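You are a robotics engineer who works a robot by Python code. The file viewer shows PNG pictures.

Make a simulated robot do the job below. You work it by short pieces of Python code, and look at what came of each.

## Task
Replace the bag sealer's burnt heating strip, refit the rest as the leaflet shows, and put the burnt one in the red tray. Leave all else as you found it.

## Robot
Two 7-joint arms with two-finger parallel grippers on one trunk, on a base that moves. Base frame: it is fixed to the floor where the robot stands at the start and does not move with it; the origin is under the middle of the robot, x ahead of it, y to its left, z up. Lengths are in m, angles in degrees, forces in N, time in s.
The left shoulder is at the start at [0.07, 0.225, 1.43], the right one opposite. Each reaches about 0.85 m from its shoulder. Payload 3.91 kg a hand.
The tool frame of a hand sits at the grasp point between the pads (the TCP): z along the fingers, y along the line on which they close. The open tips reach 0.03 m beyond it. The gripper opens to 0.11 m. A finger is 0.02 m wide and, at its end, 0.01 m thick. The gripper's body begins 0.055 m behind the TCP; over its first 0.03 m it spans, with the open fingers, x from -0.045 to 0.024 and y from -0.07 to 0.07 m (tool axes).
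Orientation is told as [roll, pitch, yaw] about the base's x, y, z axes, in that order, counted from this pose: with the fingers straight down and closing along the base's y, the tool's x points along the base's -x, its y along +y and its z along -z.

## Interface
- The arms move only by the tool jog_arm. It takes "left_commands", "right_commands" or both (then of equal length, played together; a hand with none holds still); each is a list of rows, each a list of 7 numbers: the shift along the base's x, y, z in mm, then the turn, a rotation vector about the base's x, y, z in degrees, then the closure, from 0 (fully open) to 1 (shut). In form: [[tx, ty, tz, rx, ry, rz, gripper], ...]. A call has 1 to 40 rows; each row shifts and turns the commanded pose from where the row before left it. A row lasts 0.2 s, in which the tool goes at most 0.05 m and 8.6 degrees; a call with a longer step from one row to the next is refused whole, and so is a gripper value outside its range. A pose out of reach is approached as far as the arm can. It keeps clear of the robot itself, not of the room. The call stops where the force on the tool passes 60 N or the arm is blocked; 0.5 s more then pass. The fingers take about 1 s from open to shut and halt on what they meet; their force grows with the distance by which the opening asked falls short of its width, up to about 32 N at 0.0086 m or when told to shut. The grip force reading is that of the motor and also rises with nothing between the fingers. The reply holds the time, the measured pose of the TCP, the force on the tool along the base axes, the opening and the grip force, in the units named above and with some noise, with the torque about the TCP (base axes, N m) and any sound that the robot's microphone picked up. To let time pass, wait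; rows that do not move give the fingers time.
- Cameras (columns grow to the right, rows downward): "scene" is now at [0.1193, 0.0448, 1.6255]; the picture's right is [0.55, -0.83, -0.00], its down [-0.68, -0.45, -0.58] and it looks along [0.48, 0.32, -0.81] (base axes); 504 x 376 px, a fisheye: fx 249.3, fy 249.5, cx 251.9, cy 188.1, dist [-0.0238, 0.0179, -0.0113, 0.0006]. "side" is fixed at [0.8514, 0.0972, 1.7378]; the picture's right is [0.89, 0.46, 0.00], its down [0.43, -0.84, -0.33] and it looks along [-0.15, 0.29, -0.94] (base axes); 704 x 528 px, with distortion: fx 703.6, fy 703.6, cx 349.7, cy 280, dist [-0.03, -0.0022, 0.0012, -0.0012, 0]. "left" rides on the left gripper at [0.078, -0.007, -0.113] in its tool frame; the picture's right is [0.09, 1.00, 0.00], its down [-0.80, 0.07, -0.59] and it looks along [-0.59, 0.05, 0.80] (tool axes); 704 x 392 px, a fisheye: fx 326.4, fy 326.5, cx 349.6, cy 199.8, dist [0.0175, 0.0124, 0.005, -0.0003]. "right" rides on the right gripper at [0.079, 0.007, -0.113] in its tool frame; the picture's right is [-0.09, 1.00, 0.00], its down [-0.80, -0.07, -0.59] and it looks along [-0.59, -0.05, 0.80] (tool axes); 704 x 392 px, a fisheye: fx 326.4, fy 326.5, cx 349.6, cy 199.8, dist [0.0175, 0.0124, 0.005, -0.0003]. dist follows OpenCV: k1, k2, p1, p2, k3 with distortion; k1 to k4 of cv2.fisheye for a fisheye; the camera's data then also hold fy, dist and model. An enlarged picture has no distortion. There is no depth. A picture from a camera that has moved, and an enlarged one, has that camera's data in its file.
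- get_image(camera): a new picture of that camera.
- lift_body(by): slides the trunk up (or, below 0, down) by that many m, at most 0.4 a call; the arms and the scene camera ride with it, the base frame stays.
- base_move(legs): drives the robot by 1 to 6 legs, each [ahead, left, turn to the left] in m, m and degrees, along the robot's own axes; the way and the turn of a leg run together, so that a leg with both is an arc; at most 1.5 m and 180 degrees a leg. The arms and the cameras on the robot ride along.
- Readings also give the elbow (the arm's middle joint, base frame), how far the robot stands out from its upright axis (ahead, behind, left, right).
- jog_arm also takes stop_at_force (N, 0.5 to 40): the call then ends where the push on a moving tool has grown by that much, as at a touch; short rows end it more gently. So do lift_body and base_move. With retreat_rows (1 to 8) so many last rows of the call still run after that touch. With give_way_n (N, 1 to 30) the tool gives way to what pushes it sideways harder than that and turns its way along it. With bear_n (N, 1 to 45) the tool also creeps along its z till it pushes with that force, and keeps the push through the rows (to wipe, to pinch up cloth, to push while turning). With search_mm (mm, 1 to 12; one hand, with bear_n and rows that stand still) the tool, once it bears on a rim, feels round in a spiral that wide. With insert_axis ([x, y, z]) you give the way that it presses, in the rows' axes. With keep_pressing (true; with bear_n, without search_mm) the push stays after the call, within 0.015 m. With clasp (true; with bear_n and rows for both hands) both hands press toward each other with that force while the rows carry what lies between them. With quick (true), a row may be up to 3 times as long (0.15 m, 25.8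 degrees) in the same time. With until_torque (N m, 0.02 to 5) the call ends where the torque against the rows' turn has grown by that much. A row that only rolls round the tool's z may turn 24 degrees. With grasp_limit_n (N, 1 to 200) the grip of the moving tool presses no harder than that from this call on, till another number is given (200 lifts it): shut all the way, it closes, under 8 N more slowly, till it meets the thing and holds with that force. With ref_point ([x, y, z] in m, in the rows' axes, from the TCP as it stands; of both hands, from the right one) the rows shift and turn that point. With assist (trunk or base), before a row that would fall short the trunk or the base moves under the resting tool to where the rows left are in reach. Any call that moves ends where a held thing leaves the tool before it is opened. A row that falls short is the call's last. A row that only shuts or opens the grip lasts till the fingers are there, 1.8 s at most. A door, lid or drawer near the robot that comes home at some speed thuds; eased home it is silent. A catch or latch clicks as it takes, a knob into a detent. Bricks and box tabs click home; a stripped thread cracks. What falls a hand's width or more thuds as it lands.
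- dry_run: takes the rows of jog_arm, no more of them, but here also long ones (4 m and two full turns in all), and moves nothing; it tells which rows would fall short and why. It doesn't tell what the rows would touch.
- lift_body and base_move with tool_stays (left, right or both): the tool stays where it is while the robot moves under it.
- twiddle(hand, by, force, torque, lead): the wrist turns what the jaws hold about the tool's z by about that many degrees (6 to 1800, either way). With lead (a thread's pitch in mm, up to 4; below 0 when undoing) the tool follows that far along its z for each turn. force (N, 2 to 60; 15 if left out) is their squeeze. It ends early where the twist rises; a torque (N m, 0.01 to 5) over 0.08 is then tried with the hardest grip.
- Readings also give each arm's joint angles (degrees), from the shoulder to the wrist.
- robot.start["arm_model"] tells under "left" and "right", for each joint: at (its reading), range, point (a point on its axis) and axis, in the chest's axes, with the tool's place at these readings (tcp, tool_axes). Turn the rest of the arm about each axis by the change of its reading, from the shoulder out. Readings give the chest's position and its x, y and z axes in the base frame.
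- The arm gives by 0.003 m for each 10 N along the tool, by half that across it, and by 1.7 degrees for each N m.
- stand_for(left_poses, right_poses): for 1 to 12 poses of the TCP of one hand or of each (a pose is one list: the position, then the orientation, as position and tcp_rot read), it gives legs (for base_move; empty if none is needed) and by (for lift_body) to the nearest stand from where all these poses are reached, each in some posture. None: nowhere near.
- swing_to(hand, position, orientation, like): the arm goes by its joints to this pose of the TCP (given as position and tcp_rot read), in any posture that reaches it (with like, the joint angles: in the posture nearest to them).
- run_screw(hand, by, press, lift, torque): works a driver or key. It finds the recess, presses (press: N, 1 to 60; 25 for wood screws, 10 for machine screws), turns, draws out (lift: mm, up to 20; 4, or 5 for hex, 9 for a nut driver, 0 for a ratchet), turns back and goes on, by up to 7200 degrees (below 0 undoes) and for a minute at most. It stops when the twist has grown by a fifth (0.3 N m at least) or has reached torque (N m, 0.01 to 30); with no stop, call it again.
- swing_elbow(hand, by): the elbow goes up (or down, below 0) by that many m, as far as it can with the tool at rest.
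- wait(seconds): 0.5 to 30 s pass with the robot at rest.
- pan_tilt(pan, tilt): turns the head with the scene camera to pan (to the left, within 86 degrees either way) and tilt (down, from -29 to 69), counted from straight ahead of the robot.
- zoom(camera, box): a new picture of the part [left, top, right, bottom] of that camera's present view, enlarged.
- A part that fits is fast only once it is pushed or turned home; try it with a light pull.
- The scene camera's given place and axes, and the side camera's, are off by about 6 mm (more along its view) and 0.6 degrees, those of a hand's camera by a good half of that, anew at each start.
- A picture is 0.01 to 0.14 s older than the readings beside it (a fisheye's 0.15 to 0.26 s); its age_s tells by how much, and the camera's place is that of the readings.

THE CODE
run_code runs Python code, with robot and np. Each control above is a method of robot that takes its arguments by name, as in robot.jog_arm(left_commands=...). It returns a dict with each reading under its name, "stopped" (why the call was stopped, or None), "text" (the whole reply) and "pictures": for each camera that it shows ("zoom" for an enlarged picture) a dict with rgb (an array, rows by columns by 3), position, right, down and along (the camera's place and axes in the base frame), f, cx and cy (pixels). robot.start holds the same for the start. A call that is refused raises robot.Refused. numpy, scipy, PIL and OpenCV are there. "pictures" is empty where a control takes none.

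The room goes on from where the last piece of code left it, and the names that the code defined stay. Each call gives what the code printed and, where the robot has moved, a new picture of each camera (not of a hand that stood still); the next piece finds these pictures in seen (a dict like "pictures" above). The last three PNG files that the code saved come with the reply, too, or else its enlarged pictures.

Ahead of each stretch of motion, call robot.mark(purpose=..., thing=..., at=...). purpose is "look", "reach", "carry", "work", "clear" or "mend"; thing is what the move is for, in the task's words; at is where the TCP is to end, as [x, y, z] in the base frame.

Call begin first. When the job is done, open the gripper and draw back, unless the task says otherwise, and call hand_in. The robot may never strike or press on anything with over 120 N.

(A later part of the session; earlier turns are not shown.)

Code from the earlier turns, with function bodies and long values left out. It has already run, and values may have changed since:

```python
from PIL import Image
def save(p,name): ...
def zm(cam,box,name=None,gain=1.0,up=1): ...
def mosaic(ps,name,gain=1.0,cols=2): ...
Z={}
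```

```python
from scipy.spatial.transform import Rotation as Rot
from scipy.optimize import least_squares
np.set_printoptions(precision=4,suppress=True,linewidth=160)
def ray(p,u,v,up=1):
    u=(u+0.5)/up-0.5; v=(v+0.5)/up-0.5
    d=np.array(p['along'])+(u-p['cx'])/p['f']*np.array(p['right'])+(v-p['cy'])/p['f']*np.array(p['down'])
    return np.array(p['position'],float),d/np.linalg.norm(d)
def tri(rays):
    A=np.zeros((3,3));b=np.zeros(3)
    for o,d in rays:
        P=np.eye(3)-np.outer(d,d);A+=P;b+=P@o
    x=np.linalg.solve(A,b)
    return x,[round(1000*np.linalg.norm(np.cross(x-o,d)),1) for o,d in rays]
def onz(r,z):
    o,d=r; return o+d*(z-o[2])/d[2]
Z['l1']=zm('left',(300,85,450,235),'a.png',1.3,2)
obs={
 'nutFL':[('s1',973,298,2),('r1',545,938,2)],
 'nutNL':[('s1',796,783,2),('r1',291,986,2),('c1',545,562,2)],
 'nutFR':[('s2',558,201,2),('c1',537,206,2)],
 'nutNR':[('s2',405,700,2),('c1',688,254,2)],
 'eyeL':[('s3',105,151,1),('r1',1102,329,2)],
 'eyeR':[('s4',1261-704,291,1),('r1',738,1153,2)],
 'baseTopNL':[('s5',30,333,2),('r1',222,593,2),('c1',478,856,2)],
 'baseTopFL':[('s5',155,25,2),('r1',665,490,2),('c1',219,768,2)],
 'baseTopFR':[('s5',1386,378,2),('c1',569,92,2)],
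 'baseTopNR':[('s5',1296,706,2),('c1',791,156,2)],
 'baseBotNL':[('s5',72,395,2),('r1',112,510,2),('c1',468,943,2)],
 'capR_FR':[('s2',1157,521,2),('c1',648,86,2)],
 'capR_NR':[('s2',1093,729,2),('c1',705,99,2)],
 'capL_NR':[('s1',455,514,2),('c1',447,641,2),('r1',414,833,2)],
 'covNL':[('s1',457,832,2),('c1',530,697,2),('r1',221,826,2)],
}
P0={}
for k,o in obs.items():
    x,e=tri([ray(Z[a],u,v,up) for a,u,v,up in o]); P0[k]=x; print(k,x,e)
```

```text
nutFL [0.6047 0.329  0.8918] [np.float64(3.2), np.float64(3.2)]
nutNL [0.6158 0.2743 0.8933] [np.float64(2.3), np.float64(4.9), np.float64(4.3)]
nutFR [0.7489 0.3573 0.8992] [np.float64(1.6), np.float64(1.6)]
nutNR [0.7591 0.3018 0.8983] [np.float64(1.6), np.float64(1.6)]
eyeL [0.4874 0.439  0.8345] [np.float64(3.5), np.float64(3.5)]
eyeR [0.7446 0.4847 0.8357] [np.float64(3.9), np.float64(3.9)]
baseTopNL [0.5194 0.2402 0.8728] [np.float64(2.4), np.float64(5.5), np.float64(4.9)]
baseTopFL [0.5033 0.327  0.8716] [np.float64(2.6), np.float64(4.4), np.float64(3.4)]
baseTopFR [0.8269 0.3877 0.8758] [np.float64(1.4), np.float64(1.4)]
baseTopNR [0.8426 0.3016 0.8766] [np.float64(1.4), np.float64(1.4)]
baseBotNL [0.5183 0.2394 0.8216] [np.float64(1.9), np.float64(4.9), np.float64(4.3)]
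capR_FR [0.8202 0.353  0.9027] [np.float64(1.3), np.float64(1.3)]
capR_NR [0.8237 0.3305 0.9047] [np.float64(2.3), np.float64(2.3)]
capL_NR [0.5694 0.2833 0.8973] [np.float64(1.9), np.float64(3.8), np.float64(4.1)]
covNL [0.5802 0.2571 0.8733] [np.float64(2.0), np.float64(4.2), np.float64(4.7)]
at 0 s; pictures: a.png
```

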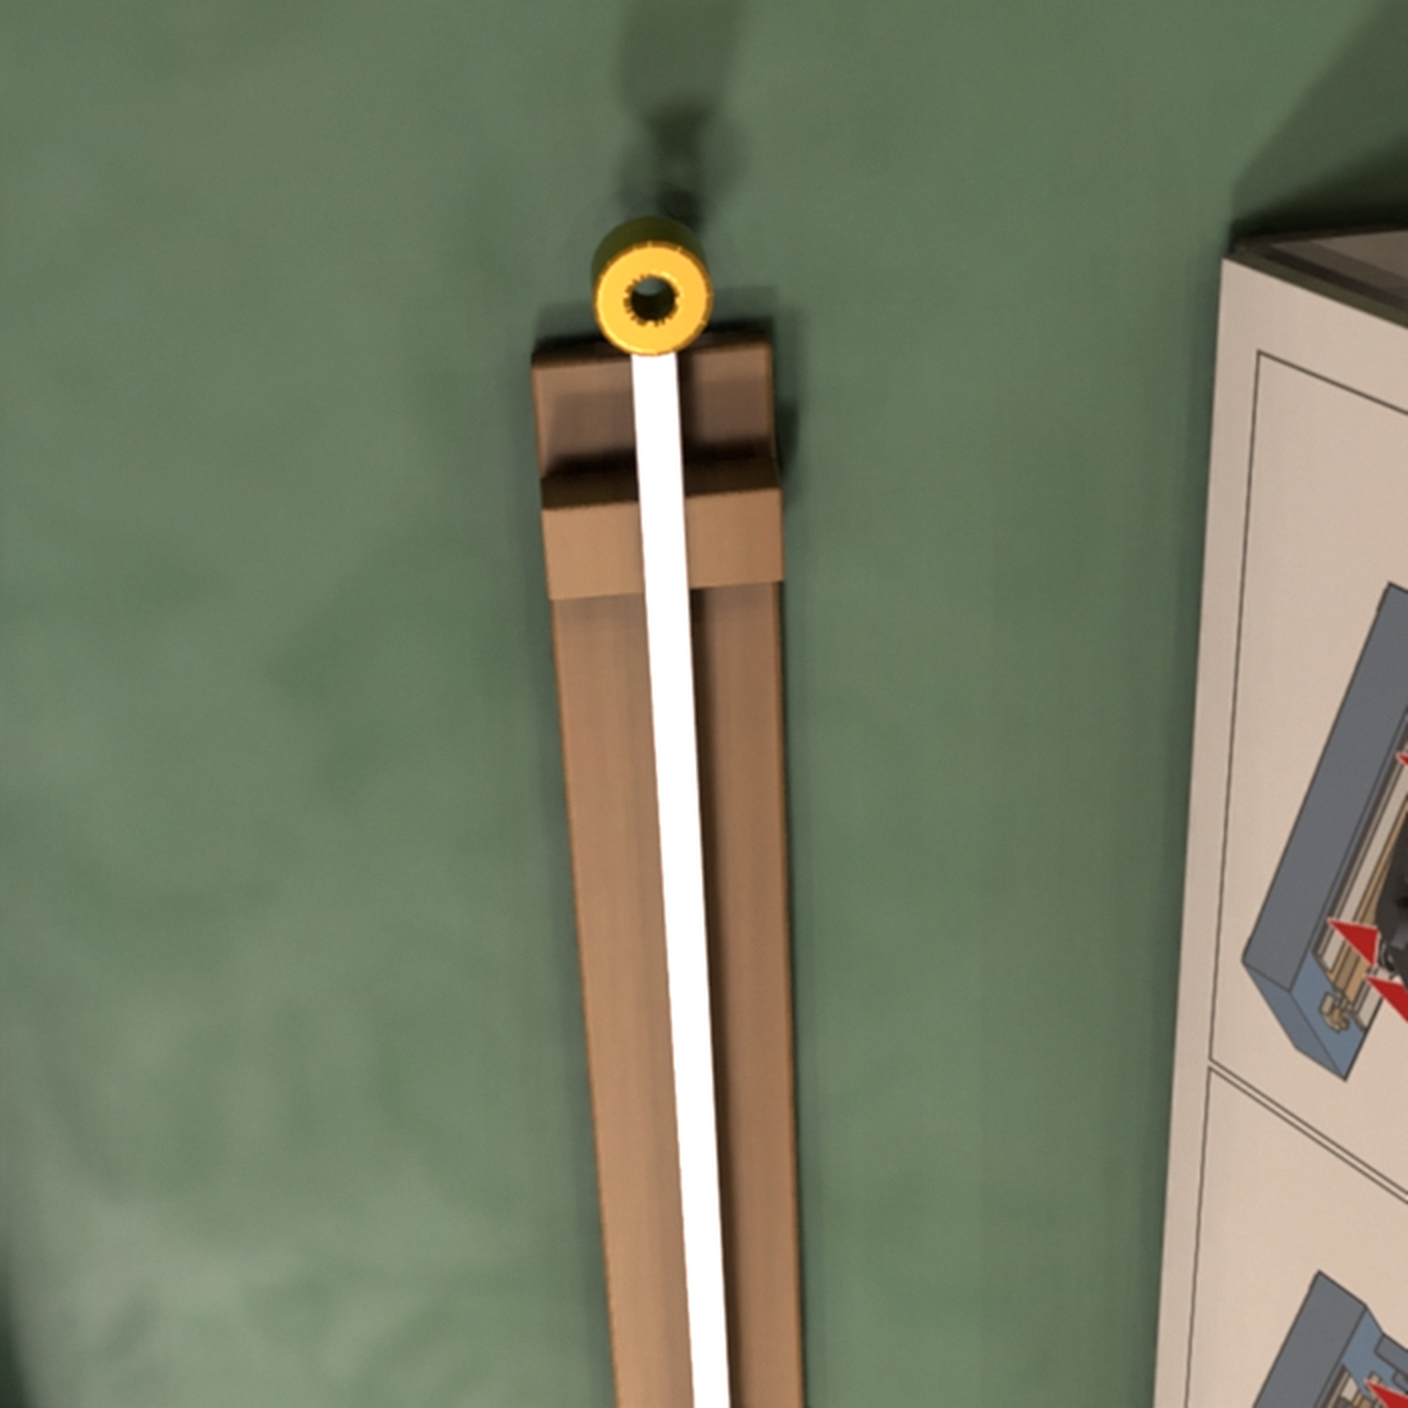

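```python
import cv2
st=robot.start
print({k:{a:b for a,b in p.items() if a!='rgb'} for k,p in st['pictures'].items()})
def rayraw(p,u,v):
    K=np.array([[p['f'],0,p['cx']],[0,p.get('fy',p['f']),p['cy']],[0,0,1.]])
    pt=np.array([[[u,v]]],float)
    if 'dist' in p and p['dist'] is not None:
        D=np.array(p['dist'],float)
        if len(D)==4: n=cv2.fisheye.undistortPoints(pt,K,D)[0,0]
        else: n=cv2.undistortPoints(pt,K,D)[0,0]
    else: n=np.array([(u-p['cx'])/p['f'],(v-p['cy'])/p['f']])
    d=np.array(p['along'])+n[0]*np.array(p['right'])+n[1]*np.array(p['down'])
    return np.array(p['position'],float),d/np.linalg.norm(d)
S=st['pictures']['side']; C=st['pictures']['scene']
th=np.radians(10.75); U=np.array([np.cos(th),np.sin(th),0]); V=np.array([-np.sin(th),np.cos(th),0]); W=np.array([0,0,1.])
O=np.array([0.6735,0.3140,0.0])
def uv(x): x=np.array(x)-O; return np.array([x@U,x@V,x[2]])*1000
for n,(a,b),z in [('tabNL',(129,330),.822),('tabNR',(657,488),.822),('tabFR',(703,133),.822),('tabFL',(252,42),.822),('leafL',(254,145),.822),('leafR',(527,216),.822),
  ('trayFL',(585,203),.85),('trayFR',(661,217),.85),('trayNR',(638,441),.85),('trayNL',(553,425),.85),('restNL',(239,191),.825),('restNR',(395,235),.825),('restFR',(400,218),.825)]:
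    print(n,onz(rayraw(S,a,b),z),uv(onz(rayraw(S,a,b),z)))
for k in P0: print(k,uv(P0[k]))
print('basket',[onz(rayraw(C,a,b),0.3) for a,b in [(450,250),(490,262),(435,345)]], onz(rayraw(C,417,273),0))
print('basket2',onz(rayraw(C,427,165),0))
Z['s6']=zm('side',(0,70,260,320),'a.png',1.7,2)
Z['c2']=zm('scene',(150,60,330,240),'b.png',1.2,2)
```

```text
{'scene': {'position': array([0.1193, 0.0448, 1.6255]), 'right': array([ 0.5531, -0.8331, -0.0006]), 'down': array([-0.678 , -0.4497, -0.5815]), 'along': array([ 0.4842,  0.322 , -0.8136]), 'f': 249.3, 'cx': 251.9, 'cy': 188.1, 'fy': 249.5, 'dist': array([-0.0238,  0.0179, -0.0113,  0.0006]), 'model': 'fisheye', 'age_s': 0.16}, 'right': {'position': array([0.3643, 0.0267, 1.1877]), 'right': array([ 0.0888,  0.996 , -0.0007]), 'down': array([ 0.8018, -0.0712,  0.5933]), 'along': array([ 0.5909, -0.0533, -0.805 ]), 'f': 326.4, 'cx': 349.6, 'cy': 199.8, 'fy': 326.5, 'dist': array([ 0.0175,  0.0124,  0.005 , -0.0003]), 'model': 'fisheye', 'age_s': 0.227}, 'left': {'position': array([0.3726, 0.41  , 1.1205]), 'right': array([-0.0893,  0.996 , -0.0012]), 'down': array([0.8013, 0.0725, 0.5939]), 'along': array([ 0.5917,  0.052 , -0.8045]), 'f': 326.4, 'cx': 349.6, 'cy': 199.8, 'fy': 326.5, 'dist': array([ 0.0175,  0.0124,  0.005 , -0.0003]), 'model': 'fisheye', 'age_s': 0.183}, 'side': {'position': array([0.8514, 0.0972, 1.7378]), 'right': array([0.8896, 0.4568, 0.    ]), 'down': array([ 0.4313, -0.84  , -0.3291]), 'along': array([-0.1503,  0.2928, -0.9443]), 'f': 703.6, 'cx': 349.7, 'cy': 280.0, 'fy': 703.6, 'dist': array([-0.03  , -0.0022,  0.0012, -0.0012,  0.    ]), 'model': 'radial', 'age_s': 0.106}}
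tabNL [0.4736 0.1819 0.822 ] [-221.005   -92.4686  822.    ]
tabNR [1.177  0.3116 0.822 ] [494.2049 -96.3089 822.    ]
tabFR [1.0717 0.8329 0.822 ] [488.0273 435.5263 822.    ]
tabFL [0.3884 0.6635 0.822 ] [-214.9498  396.5489  822.    ]
leafL [0.483  0.5048 0.822 ] [-151.5525  222.9661  822.    ]
leafR [0.8867 0.583  0.822 ] [259.6351 224.543  822.    ]
trayFL [0.9504 0.6241 0.85  ] [329.9079 252.9638 850.    ]
trayFR [1.0528 0.653  0.85  ] [435.9246 262.3287 850.    ]
trayNR [1.1268 0.3479 0.85  ] [451.6589 -51.2217 850.    ]
trayNL [1.0243 0.3179 0.85  ] [345.3332 -61.5499 850.    ]
restNL [0.5025 0.4282 0.825 ] [-146.7198  144.0782  825.    ]
restNR [0.7322 0.4689 0.825 ] [ 86.5457 141.2791 825.    ]
restFR [0.7271 0.4957 0.825 ] [ 86.5066 168.5205 825.    ]
nutFL [-64.8107  27.5677 891.7802]
nutNL [-64.0615 -28.2853 893.2772]
nutFR [ 82.1723  28.428  899.2042]
nutNR [ 81.8046 -27.9885 898.3498]
eyeL [-159.5552  157.5289  834.5462]
eyeR [101.6774 154.4473 835.6503]
baseTopNL [-165.2033  -43.755   872.8382]
baseTopFL [-164.7882   44.5436  871.5633]
baseTopFR [164.4551  43.7611 875.8132]
baseTopNR [163.8401 -43.6825 876.6305]
baseBotNL [-166.3671  -44.3316  821.6046]
capR_FR [151.3915  10.9541 902.7287]
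capR_NR [150.6873 -11.8282 904.6746]
capL_NR [-107.9543  -10.7259  897.3016]
covNL [-102.2738  -38.5195  873.2569]
basket [array([ 1.2358, -0.9011,  0.3   ]), array([ 1.349 , -1.3882,  0.3   ]), array([ 0.554 , -0.9774,  0.3   ])] [ 1.1205 -0.8166  0.    ]
basket2 [ 2.3725 -0.7024  0.    ]
at 0 s; pictures: a.png, b.png
```

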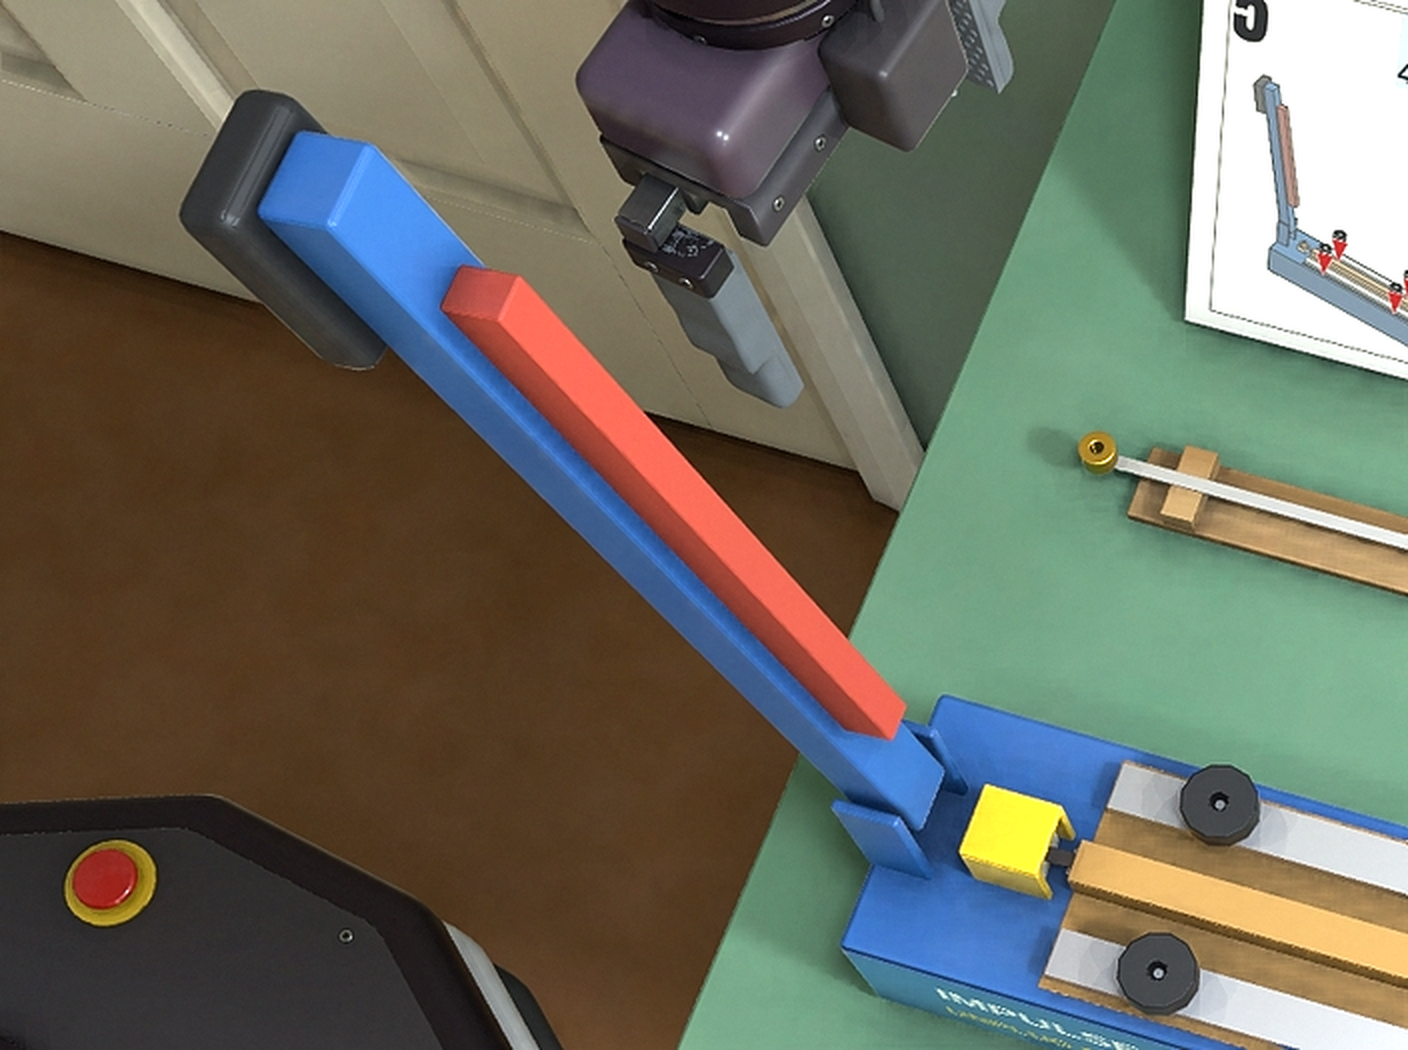

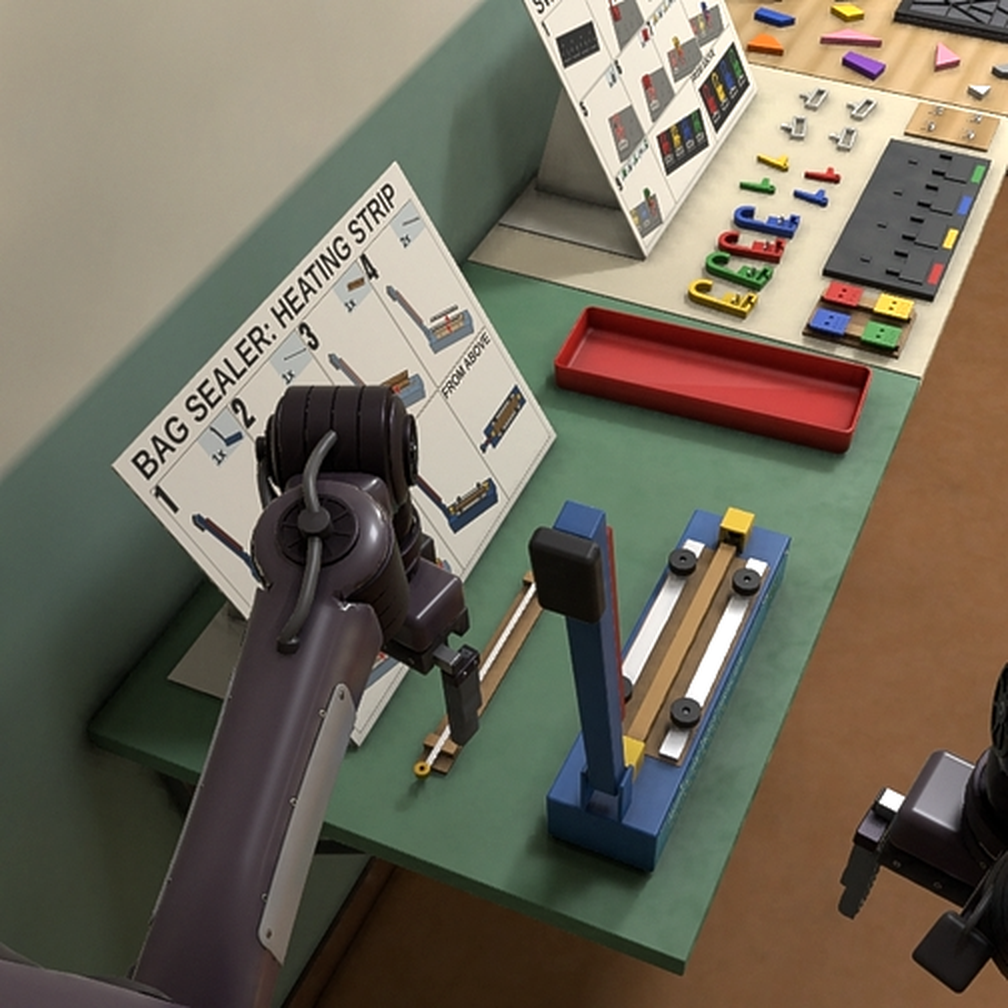

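```python
def onv(r,v):
    o,d=r; t=(v/1000-(o-O)@V)/(d@V); return o+d*t
print('lever top front near',uv(tri([ray(Z['s6'],334,227,2),ray(Z['c1'],354,96,2)])[0]))
print('lever top front far',uv(tri([ray(Z['s6'],374,142,2),ray(Z['c1'],265,70,2)])[0]))
print('pad top near',uv(tri([ray(Z['s6'],499,324,2),ray(Z['c1'],371,134,2)])[0]))
print('pad bottom near',uv(tri([ray(Z['s6'],891,741,2),ray(Z['r1'],741,898,2)])[0]))
print('cheek top front near',uv(tri([ray(Z['s1'],50,343,2),ray(Z['r1'],508,748,2)])[0]))
print('leaflet top R',uv(tri([rayraw(S,603,16),ray(Z['c2'],396,161,2)])[0]))
print('leaflet bot R',uv(tri([rayraw(S,527,216),ray(Z['c2'],556,436,2)])[0]))
print('tray NL top',uv(tri([rayraw(S,553,425),ray(Z['c2'],853,434,2)])[0]))
print('eyeL',[uv(tri([ray(Z['l1'],653,298,2),r_])[0]) for r_ in [ray(Z['r1'],1102,329,2),ray(Z['s3'],105,151)]])
# arm model
AM=robot.start['arm_model']
def fk(hand,q):
    m=AM[hand]; R=np.eye(3); t=np.zeros(3); pts=[]
    for i in range(7):
        a=np.array(m['axis'][i]); a=a/np.linalg.norm(a); p=np.array(m['point'][i])
        pts.append(R@p+t)
        Ri=Rot.from_rotvec(a*np.radians(q[i]-m['at'][i])).as_matrix()
        t=R@(p-Ri@p)+t; R=R@Ri
    return R@np.array(m['tcp'])+t, R@np.array(m['tool_axes']).T, pts
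R0=np.diag([-1.,1,-1])
def Rof(rpy): return Rot.from_euler('xyz',rpy,degrees=True).as_matrix()@R0
def rpyof(R): return Rot.from_matrix(R@R0.T).as_euler('xyz',degrees=True)
def ik(hand,p,R,q0):
    rg=np.array(AM[hand]['range'])
    def f(q):
        a,b,_=fk(hand,q); return np.r_[(a-p)*1000,Rot.from_matrix(b@R.T).as_rotvec()*300,(q-q0)*0.01]
    s=least_squares(f,np.clip(q0,rg[:,0]+1,rg[:,1]-1),bounds=(rg[:,0],rg[:,1]))
    return s.x,np.linalg.norm(s.fun[:6])
def W3(u,v,z): return O+U*u/1000+V*v/1000+W*z/1000
for (bu,bv,zc) in [(-60,-420,1.4288),(-60,-420,1.35)]:
  print(bu,bv,zc)
  B=W3(bu,bv,0); Rb=Rot.from_euler('z',100.75,degrees=True).as_matrix()
  for n,(u,v,z),yaw in [('capL',(-120,0,915),90),('capR',(140,0,915),90),('nutFL',(-64,28,915),0),('nutNR',(82,-28,915),0),('new',(-30,156,860),90),('tray',(390,100,860),0),('tray',(390,100,860),180),('park',(230,100,850),90),('park',(230,100,850),0)]:
    p=Rb.T@(W3(u,v,z)-B)-np.array([0.0047,0,zc])
    q0=np.array(AM['right']['at']); q0[6]+=-yaw
    q,e=ik('right',p,Rof([0,0,yaw]),q0); print(n,p,q.round(0),round(e,1))
```

```text
lever top front near [-201.5095   -9.2783 1219.54  ]
lever top front far [-201.6993   10.8575 1219.8702]
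pad top near [-179.228   -5.429 1186.487]
pad bottom near [-141.2525   -6.532   968.8909]
cheek top front near [-147.8521  -14.4855  921.5031]
leaflet top R [ 258.8417  367.4824 1079.3619]
leaflet bot R [259.009  222.6632 826.9969]
tray NL top [345.2942 -57.7784 852.2757]
eyeL [array([-159.6494,  158.765 ,  828.5883]), array([-163.6606,  160.6745,  831.1687])]
-60 -420 1.4288
capL [ 0.4153  0.06   -0.5138] [ 11. -10. -40.  72.  12. -87. -61.] 0.0
capR [ 0.4153 -0.2    -0.5138] [ -6.   1.  -5.  95.   1. -89. -86.] 0.0
nutFL [ 0.4433  0.004  -0.5138] [ 10.  -7. -32.  75.   9. -88.  24.] 0.0
nutNR [ 0.3873 -0.142  -0.5138] [ -9.   2. -16.  98.   5. -89.  11.] 0.0
new [ 0.5713 -0.03   -0.5688] [ 49. -16. -14.   7.  -0. -58. -69.] 0.8
tray [ 0.5153 -0.45   -0.5688] [ 26.  17.  19.  41. -17. -71.  -8.] 0.0
tray [ 0.5153 -0.45   -0.5688] [  28.   21.   13.   37.  -32.  -67. -172.] 0.0
park [ 0.5153 -0.29   -0.5788] [ 17.   5.   6.  57. -10. -75. -88.] 0.0
park [ 0.5153 -0.29   -0.5788] [ 17.   5.   6.  57. -10. -75.   2.] 0.0
-60 -420 1.35
capL [ 0.4153  0.06   -0.435 ] [  12.   -8.  -42.   85.   13. -100.  -60.] 0.0
capR [ 0.4153 -0.2    -0.435 ] [  -5.    2.   -7.  107.    6. -102.  -89.] 0.0
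nutFL [ 0.4433  0.004  -0.435 ] [  11.   -5.  -34.   87.   11. -100.   23.] 0.0
nutNR [ 0.3873 -0.142  -0.435 ] [  -7.    4.  -18.  110.    9. -102.    9.] 0.0
new [ 0.5713 -0.03   -0.49  ] [ 33. -12. -18.  48.   3. -83. -71.] 0.0
tray [ 0.5153 -0.45   -0.49  ] [ 22.  12.  25.  62. -13. -87. -15.] 0.0
tray [ 0.5153 -0.45   -0.49  ] [  24.   16.   26.   58.  -38.  -85. -172.] 0.0
park [ 0.5153 -0.29   -0.5   ] [ 14.   2.   8.  75.  -5. -89. -94.] 0.0
park [ 0.5153 -0.29   -0.5   ] [ 14.   2.   8.  75.  -5. -89.  -4.] 0.0
at 0 s; pictures: none, as the robot has not moved
```

```python
from scipy.spatial.transform import Slerp
last=robot.start
def cur(r=None,hand='right'):
    r=r or last
    return np.array(r[hand+'_position'],float),Rof(r[hand+'_tcp_rot'])
GR=0.0
def gcl(wmm): return float(np.clip(1-wmm/110.0,0,1))
def show(r):
    global last
    last=r
    p,R=cur(r)
    print('t',r['time'],'stop',r['stopped'],'| uvz',uv(p).round(2),'rpy',np.array(r['right_tcp_rot']),'F',np.array(r['right_force']),'M',np.array(r['right_moment']),'w',r['right_grip_width'],'gf',r['right_gripper_force'])
    for l in r['text'].split('\n'):
        if not any(l.startswith(k) for k in ['time','left_','right_','trunk','robot x','stands','chest','head']): print('   ',l)
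    return r
def mkrows(wps,g0=None,p0=None,R_0=None,vmax=40.,wmax=8.0,blend=0.0,ease=True):
    # wps: list of (pos,R,grip); smooth rows through them
    if p0 is None: p0,R_0=cur()
    g0=GR if g0 is None else g0
    P=[p0]+[np.array(w[0]) for w in wps]; Rs=[R_0]+[w[1] for w in wps]; G=[g0]+[w[2] for w in wps]
    T=[0.]
    for i in range(1,len(P)):
        a=np.degrees(Rot.from_matrix(Rs[i]@Rs[i-1].T).magnitude())
        vm=wps[i-1][3] if len(wps[i-1])>3 else vmax
        T.append(T[-1]+max(np.linalg.norm(P[i]-P[i-1])*1000/vm,a/wmax,1e-3))
    T=np.array(T); N=int(np.ceil(T[-1]+(1 if ease else 0)))
    N=max(N,1)
    w=np.ones(N)
    if ease and N>=3: w[0]=w[-1]=0.5
    s=np.r_[0,np.cumsum(w)]/w.sum()*T[-1]; s=np.clip(s,0,T[-1])
    sl=Slerp(T,Rot.from_matrix(np.array(Rs)))
    Ps=np.array([np.interp(s,T,np.array(P)[:,k]) for k in range(3)]).T; Rr=sl(s); Gs=np.interp(s,T,G)
    rows=[]
    for i in range(1,N+1):
        rows.append([*((Ps[i]-Ps[i-1])*1000),*np.degrees((Rr[i]*Rr[i-1].inv()).as_rotvec()),float(Gs[i])])
    return [[float(x) for x in r] for r in rows]
def jog(rows,**k):
    global GR
    r=robot.jog_arm(right_commands=rows,**k); GR=rows[-1][6]; return show(r)
def leg(a,b):
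    # a,b: (x,y,heading) in base frame
    t=np.radians(b[2]-a[2]); h=np.radians(a[2])
    d=np.array([[np.cos(h),np.sin(h)],[-np.sin(h),np.cos(h)]])@(np.array(b[:2])-np.array(a[:2]))
    Vm=np.array([[np.sin(t)/t,-(1-np.cos(t))/t],[(1-np.cos(t))/t,np.sin(t)/t]]) if abs(t)>1e-6 else np.eye(2)
    return [*map(float,np.linalg.solve(Vm,d)),float(b[2]-a[2])]
A=tuple(last['robot x, y, heading']); B1=(*W3(-540,-540,0)[:2],48.); B2=(*W3(-25,-405,0)[:2],100.75)
legs=[leg(A,B1),leg(B1,B2)]; print(legs)
x=np.array(A,float)
for L in legs:
    for i in range(100):
        h=np.radians(x[2]+L[2]/200); Rz=np.array([[np.cos(h),-np.sin(h)],[np.sin(h),np.cos(h)]])
        x[:2]+=Rz@np.array(L[:2])/100; x[2]+=L[2]/100
        if i%20==19:
            f=lambda q:uv(np.r_[x[:2]+Rz@np.array(q),0])[:2].round(0)
            print(f([0,0]),round(x[2]),'L',f([.45,.416]),'Lelb',f([.127,.26]),'R',f([.405,-.17]))
rows=mkrows([([0.405,-0.17,1.075],Rof([0,0,90]),gcl(60))])
print(robot.dry_run(right_commands=rows)['text'])
```

```text
[[0.0985740101724437, -0.3981999694688359, 48.2], [0.36239707486607137, -0.41595398340747347, 52.75]]
[-710. -267.] 9 L [-249.  137.] Lelb [-576.  -10.] R [-310. -447.]
[-686. -345.] 19 L [-299.  130.] Lelb [-596.  -69.] R [-261. -456.]
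[-648. -418.] 29 L [-346.  116.] Lelb [-606. -131.] R [-211. -456.]
[-599. -483.] 38 L [-391.   93.] Lelb [-606. -194.] R [-161. -448.]
[-540. -540.] 48 L [-431.   63.] Lelb [-595. -256.] R [-114. -432.]
[-431. -552.] 59 L [-434.   61.] Lelb [-537. -283.] R [ -32. -368.]
[-321. -544.] 69 L [-436.   58.] Lelb [-474. -299.] R [  38. -290.]
[-214. -516.] 80 L [-438.   54.] Lelb [-410. -303.] R [  92. -201.]
[-114. -469.] 90 L [-439.   51.] Lelb [-346. -296.] R [ 129. -104.]
[ -25. -405.] 101 L [-439.   47.] Lelb [-284. -277.] R [147.  -1.]
right hand would fall short: row 1, 2, 3, 4, 5, 6, 7, 8, 9, 10, 11, 12, 13 (row 1: the arm would meet the robot's body; short by 0.008 m and 4.0 degrees; another posture of the arm reaches the last pose; with assist the robot looks for a place from which the rows are in reach)
at 0 s; pictures: scene, side
```

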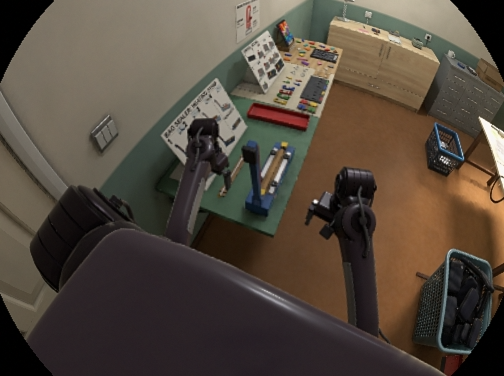

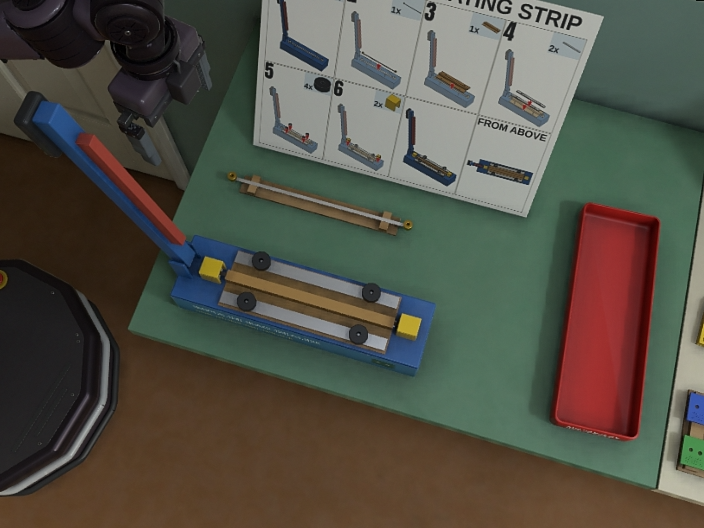

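```python
for wp in [[([0.42,-0.17,1.02],Rof([0,0,0]),0)],
           [([0.42,-0.17,1.0],Rof([0,0,90]),0)],
           [([0.44,-0.05,1.02],Rof([0,0,0]),0),([0.42,-0.19,1.01],Rof([0,0,90]),0)],
           [([0.44,-0.05,1.0],Rof([0,0,0]),0),([0.42,-0.19,0.99],Rof([0,0,90]),0)],
           [([0.44,-0.05,1.02],Rof([0,0,0]),0),([0.42,-0.19,1.01],Rof([0,0,-90]),0)]]:
    print(robot.dry_run(right_commands=mkrows(wp))['text'])
```

```text
right hand would fall short: row 3, 4, 5, 6 (row 3: the arm would meet the robot's body; short by 0.01 m and 0.0 degrees; another posture of the arm reaches the last pose; with assist the robot looks for a place from which the rows are in reach)
right hand would fall short: row 1, 2, 3, 4, 5, 6, 7, 8, 9, 10, 11, 12, 13 (row 1: the arm would meet the robot's body; short by 0.008 m and 4.0 degrees; another posture of the arm reaches the last pose; with assist the robot looks for a place from which the rows are in reach)
right hand would fall short: row 4, 6, 7, 8, 9, 10, 11, 12, 13, 14, 15 (row 4: the arm would meet the robot's body; short by 0.011 m and 7.0 degrees; another posture of the arm reaches the last pose; with assist the robot looks for a place from which the rows are in reach)
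right hand would fall short: row 4, 6, 7, 8, 9, 10, 11, 12, 13, 14, 15 (row 4: the arm would meet the robot's body; short by 0.006 m and 3.0 degrees; another posture of the arm reaches the last pose; with assist the robot looks for a place from which the rows are in reach)
every row is in reach
at 0 s; pictures: scene, side
```

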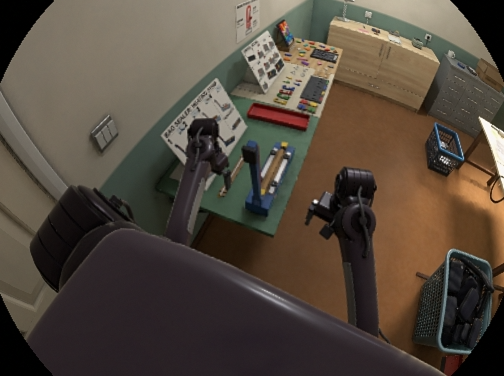

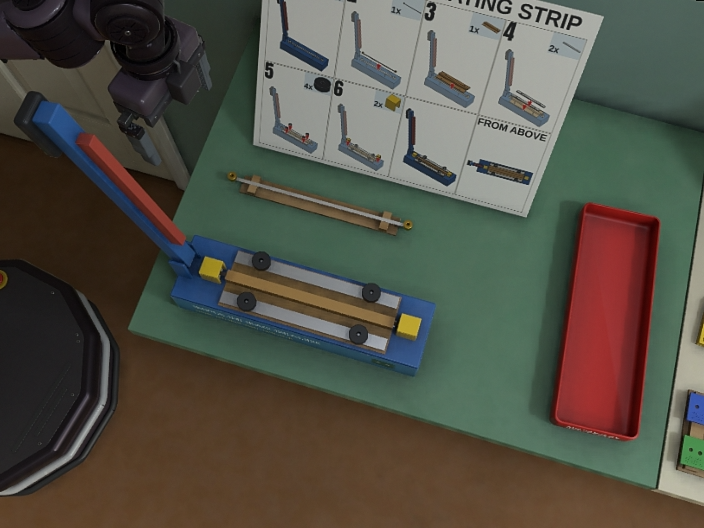

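```python
for z in [0.99,0.98,0.97,0.96,0.95]:
    wp=[([0.44,0.0,z],Rof([0,0,0]),0),([0.42,-0.19,z],Rof([0,0,90]),0),([0.42,-0.19,1.03],Rof([0,0,90]),0)]
    q,e=ik('right',np.array([0.43,-0.1,z-1.4288]),Rof([0,0,20]),np.array(AM['right']['at']))
    print(z,q.round(0),robot.dry_run(right_commands=mkrows(wp))['text'])
for x,z in [(0.50,1.03),(0.53,1.03),(0.5,1.0),(0.56,1.05)]:
    wp=[([x,-0.03,z],Rof([0,0,0]),0),([x,-0.19,z],Rof([0,0,70]),0),([0.42,-0.19,1.03],Rof([0,0,90]),0)]
    q,e=ik('right',np.array([x,-0.1,z-1.4288]),Rof([0,0,20]),np.array(AM['right']['at']))
    print(x,z,q.round(0),robot.dry_run(right_commands=mkrows(wp))['text'])
```

```text
0.99 [   1.   -0.  -19.   99.    0. -101.   -1.] right hand would fall short: row 5, 7, 8, 9, 10, 11, 12, 13, 14, 15, 16 (row 5: the arm would meet the robot's body; short by 0.015 m and 7.0 degrees; another posture of the arm reaches the last pose; with assist the robot looks for a place from which the rows are in reach)
0.98 [   1.   -0.  -19.   98.   -0. -100.   -0.] right hand would fall short: row 5, 7, 8, 9, 10, 11, 12, 13, 14, 15, 16 (row 5: the arm would meet the robot's body; short by 0.008 m and 4.0 degrees; another posture of the arm reaches the last pose; with assist the robot looks for a place from which the rows are in reach)
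0.97 [  1.  -0. -19.  97.  -1. -98.  -0.] right hand would fall short: row 6, 8, 9, 10, 11, 12, 13, 14, 15, 16, 17 (row 6: the arm would meet the robot's body; short by 0.005 m and 2.0 degrees; another posture of the arm reaches the last pose; with assist the robot looks for a place from which the rows are in reach)
0.96 [  1.  -0. -19.  95.  -1. -96.   0.] right hand would fall short: row 16 (row 16: the arm would meet the robot's body; short by 0.008 m and 0.0 degrees; another posture of the arm reaches the last pose; with assist the robot looks for a place from which the rows are in reach)
0.95 [  1.  -0. -19.  94.  -2. -95.   1.] right hand would fall short: row 18 (row 18: the arm would meet the robot's body; short by 0.019 m and 0.0 degrees; another posture of the arm reaches the last pose; with assist the robot looks for a place from which the rows are in reach)
0.5 1.03 [  15.   -4.  -16.   89.   -1. -105.   -3.] right hand would fall short: row 4, 5, 6, 7, 8, 9, 10, 11, 12, 13, 14, 15 (row 4: the arm would meet the robot's body; short by 0.017 m and 8.0 degrees; another posture of the arm reaches the last pose; with assist the robot looks for a place from which the rows are in reach)
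0.53 1.03 [  20.   -6.  -14.   82.   -2. -103.   -3.] right hand would fall short: row 2, 3, 4, 5, 6, 7, 8, 9, 10, 11, 12, 13, 14, 15, 16 (row 2: the arm would meet the robot's body; short by 0.018 m and 0.0 degrees; another posture of the arm reaches the last pose; with assist the robot looks for a place from which the rows are in reach)
0.5 1.0 [  14.   -4.  -15.   86.   -2. -101.   -2.] right hand would fall short: row 5, 7, 8, 9, 10, 11, 12, 13, 14, 15 (row 5: the arm would meet the robot's body; short by 0.017 m and 7.0 degrees; another posture of the arm reaches the last pose; with assist the robot looks for a place from which the rows are in reach)
0.56 1.05 [  27.   -7.  -12.   76.   -2. -104.   -4.] right hand would fall short: row 2, 3, 4, 5, 6, 7, 8, 9, 10, 11, 12, 13 (row 2: the arm would meet the robot's body; short by 0.038 m and 0.0 degrees; another posture of the arm reaches the last pose; with assist the robot looks for a place from which the rows are in reach)
at 0 s; pictures: scene, side
```

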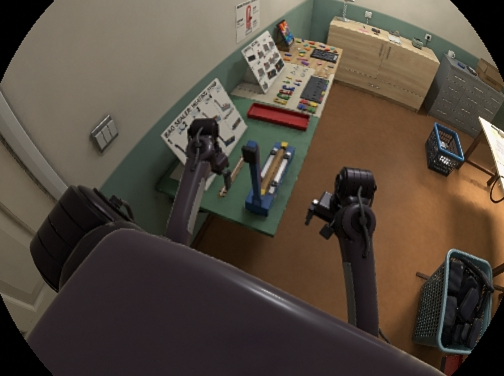

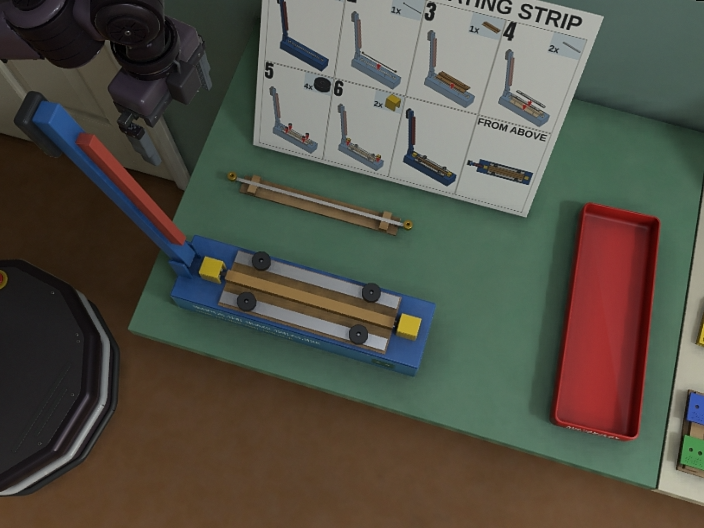

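```python
wp=[([0.44,0.01,0.96],Rof([0,0,0]),gcl(95)),([0.42,-0.12,0.955],Rof([0,0,55]),gcl(70)),([0.40,-0.21,0.99],Rof([0,0,90]),gcl(50))]
rows=mkrows(wp); t=robot.dry_run(right_commands=rows)['text']; print(t)
if 'every row' in t:
    robot.mark(purpose='reach',thing='yellow cap',at=[0.40,-0.21,0.99])
    jog(rows)
    A=tuple(last['robot x, y, heading']); B1=(*W3(-540,-540,0)[:2],48.); B2=(*W3(-25,-395,0)[:2],100.75)
    robot.mark(purpose='reach',thing='bag sealer',at=[float(x) for x in W3(185,5,990)])
    r=show(robot.base_move(legs=[leg(A,B1),leg(B1,B2)])); print(r['text'])
```

```text
every row is in reach
t 4.7 stop None | uvz [-365.02 -464.87  989.3 ] rpy [ 0.1  0.2 90. ] F [0.4 0.5 0.8] M [ 0.04 -0.01  0.01] w 0.05 gf 0.0
    right joints allow a turn about the tool's z of: [50.0, 0.0]
t 11.3 stop None | uvz [187.07  13.34 988.5 ] rpy [   0.2    0.2 -169.3] F [-0.9 -0.8  0.1] M [-0.02  0.03  0.01] w 0.05 gf 0.1
time: 11.3
left_position: [0.2286, 0.296, 1.0069]
left_tcp_rot: [0.0, 0.1, 100.8]
left_force: [-0.5, -0.8, 0.2]
left_moment: [-0.04, 0.01, -0.04]
left_grip_width: 0.1102
left_gripper_force: 0.0
left_joint angles: [7.8, 5.8, 23.2, 93.5, 10.0, -103.1, -33.6]
left_elbow: [0.438, 0.0061, 1.1365]
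right_position: [0.8548, 0.362, 0.9885]
right_tcp_rot: [0.2, 0.2, -169.3]
right_force: [-0.9, -0.8, 0.1]
right_moment: [-0.02, 0.03, 0.01]
right_grip_width: 0.05
right_gripper_force: 0.1
right_joint angles: [-7.8, -7.2, 8.0, 109.3, -30.5, -102.1, -69.0]
right_elbow: [0.9007, 0.0159, 1.1321]
trunk travel left (down, up): [-0.925, 0.015]
robot x, y, heading: [0.7199, -0.0745, 100.8]
stands out: [0.504, 0.265, 0.486, 0.314]
chest position: [0.72, -0.0661, 1.4301]
chest axes: [[-0.187, 0.9824, -0.0034], [-0.9824, -0.187, -0.0004], [-0.0011, 0.0033, 1.0]]
head pan, tilt: [33.6, 54.2]
at 11 s; pictures: scene, right, left, side
```

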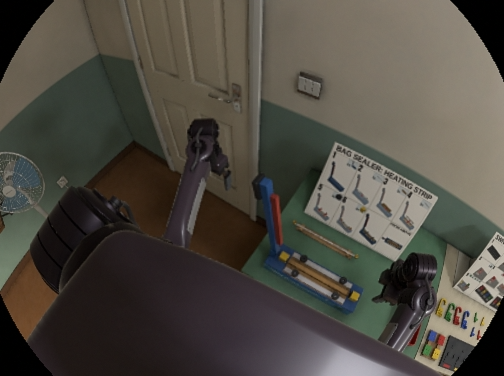

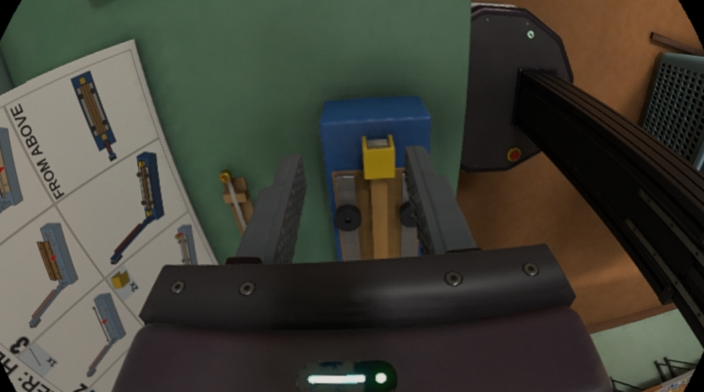

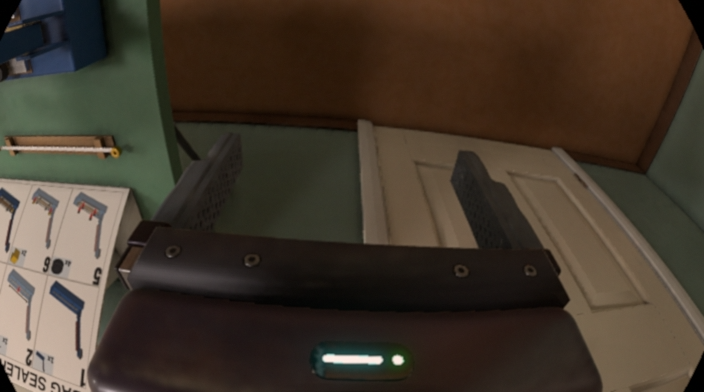

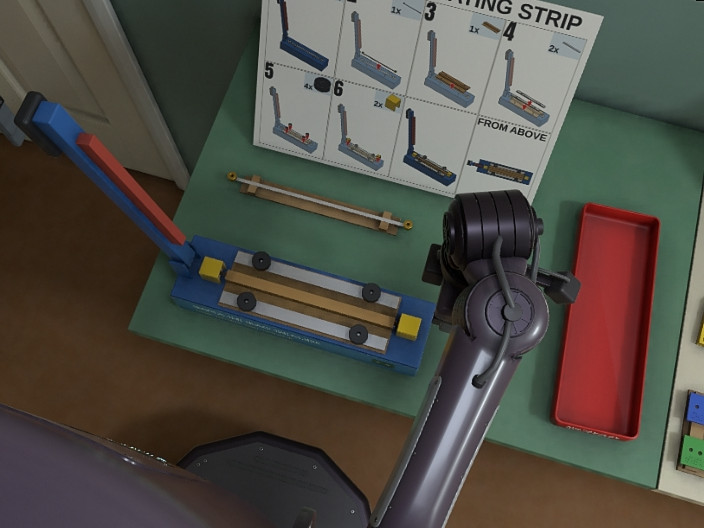

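```python
Z['r2']=zm('right',(270,85,470,265),'a.png',1.8,2)
Z['c3']=zm('scene',(262,228,366,318),'b.png',1.4,2.5)
Z['r3']=zm('right',(195,140,315,260),'c.png',1.8,1.5)
for k in ['r2','c3','r3']: print(k,{a:b for a,b in Z[k].items() if a!='rgb'},Z[k]['rgb'].shape)
for i in range(5):
    r=robot.get_image(camera='right'); print(r.get('right_position'),r.get('right_tcp_rot'),r['pictures']['right']['position'],r['pictures']['right']['along'])
print(r['text'])
```

```text
r2 {'position': array([0.9318, 0.371 , 1.1023]), 'right': array([ 0.0979, -0.9952,  0.0002]), 'down': array([-0.8017, -0.0788,  0.5925]), 'along': array([-0.5896, -0.0581, -0.8055]), 'f': 1066.1, 'cx': 275.7, 'cy': 443.3, 'age_s': 0.227} (704, 704, 3)
c3 {'position': array([0.657 , 0.0384, 1.6261]), 'right': array([ 0.7151,  0.6991, -0.0015]), 'down': array([ 0.5679, -0.5822, -0.5818]), 'along': array([-0.4076,  0.4152, -0.8133]), 'f': 979.9, 'cx': -40.2, 'cy': -136.7, 'age_s': 0.16} (504, 504, 3)
r3 {'position': array([0.9318, 0.371 , 1.1023]), 'right': array([ 0.0979, -0.9952,  0.0002]), 'down': array([-0.8017, -0.0788,  0.5925]), 'along': array([-0.5896, -0.0581, -0.8055]), 'f': 1720.3, 'cx': 886.8, 'cy': 350.7, 'age_s': 0.227} (704, 704, 3)
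None None [0.9318 0.371  1.1023] [-0.5896 -0.0581 -0.8055]
None None [0.9318 0.371  1.1023] [-0.5896 -0.0581 -0.8055]
None None [0.9318 0.371  1.1023] [-0.5896 -0.0581 -0.8055]
None None [0.9318 0.371  1.1023] [-0.5896 -0.0581 -0.8055]
None None [0.9318 0.371  1.1023] [-0.5896 -0.0581 -0.8055]
taken
at 11 s; pictures: a.png, b.png, c.png
```

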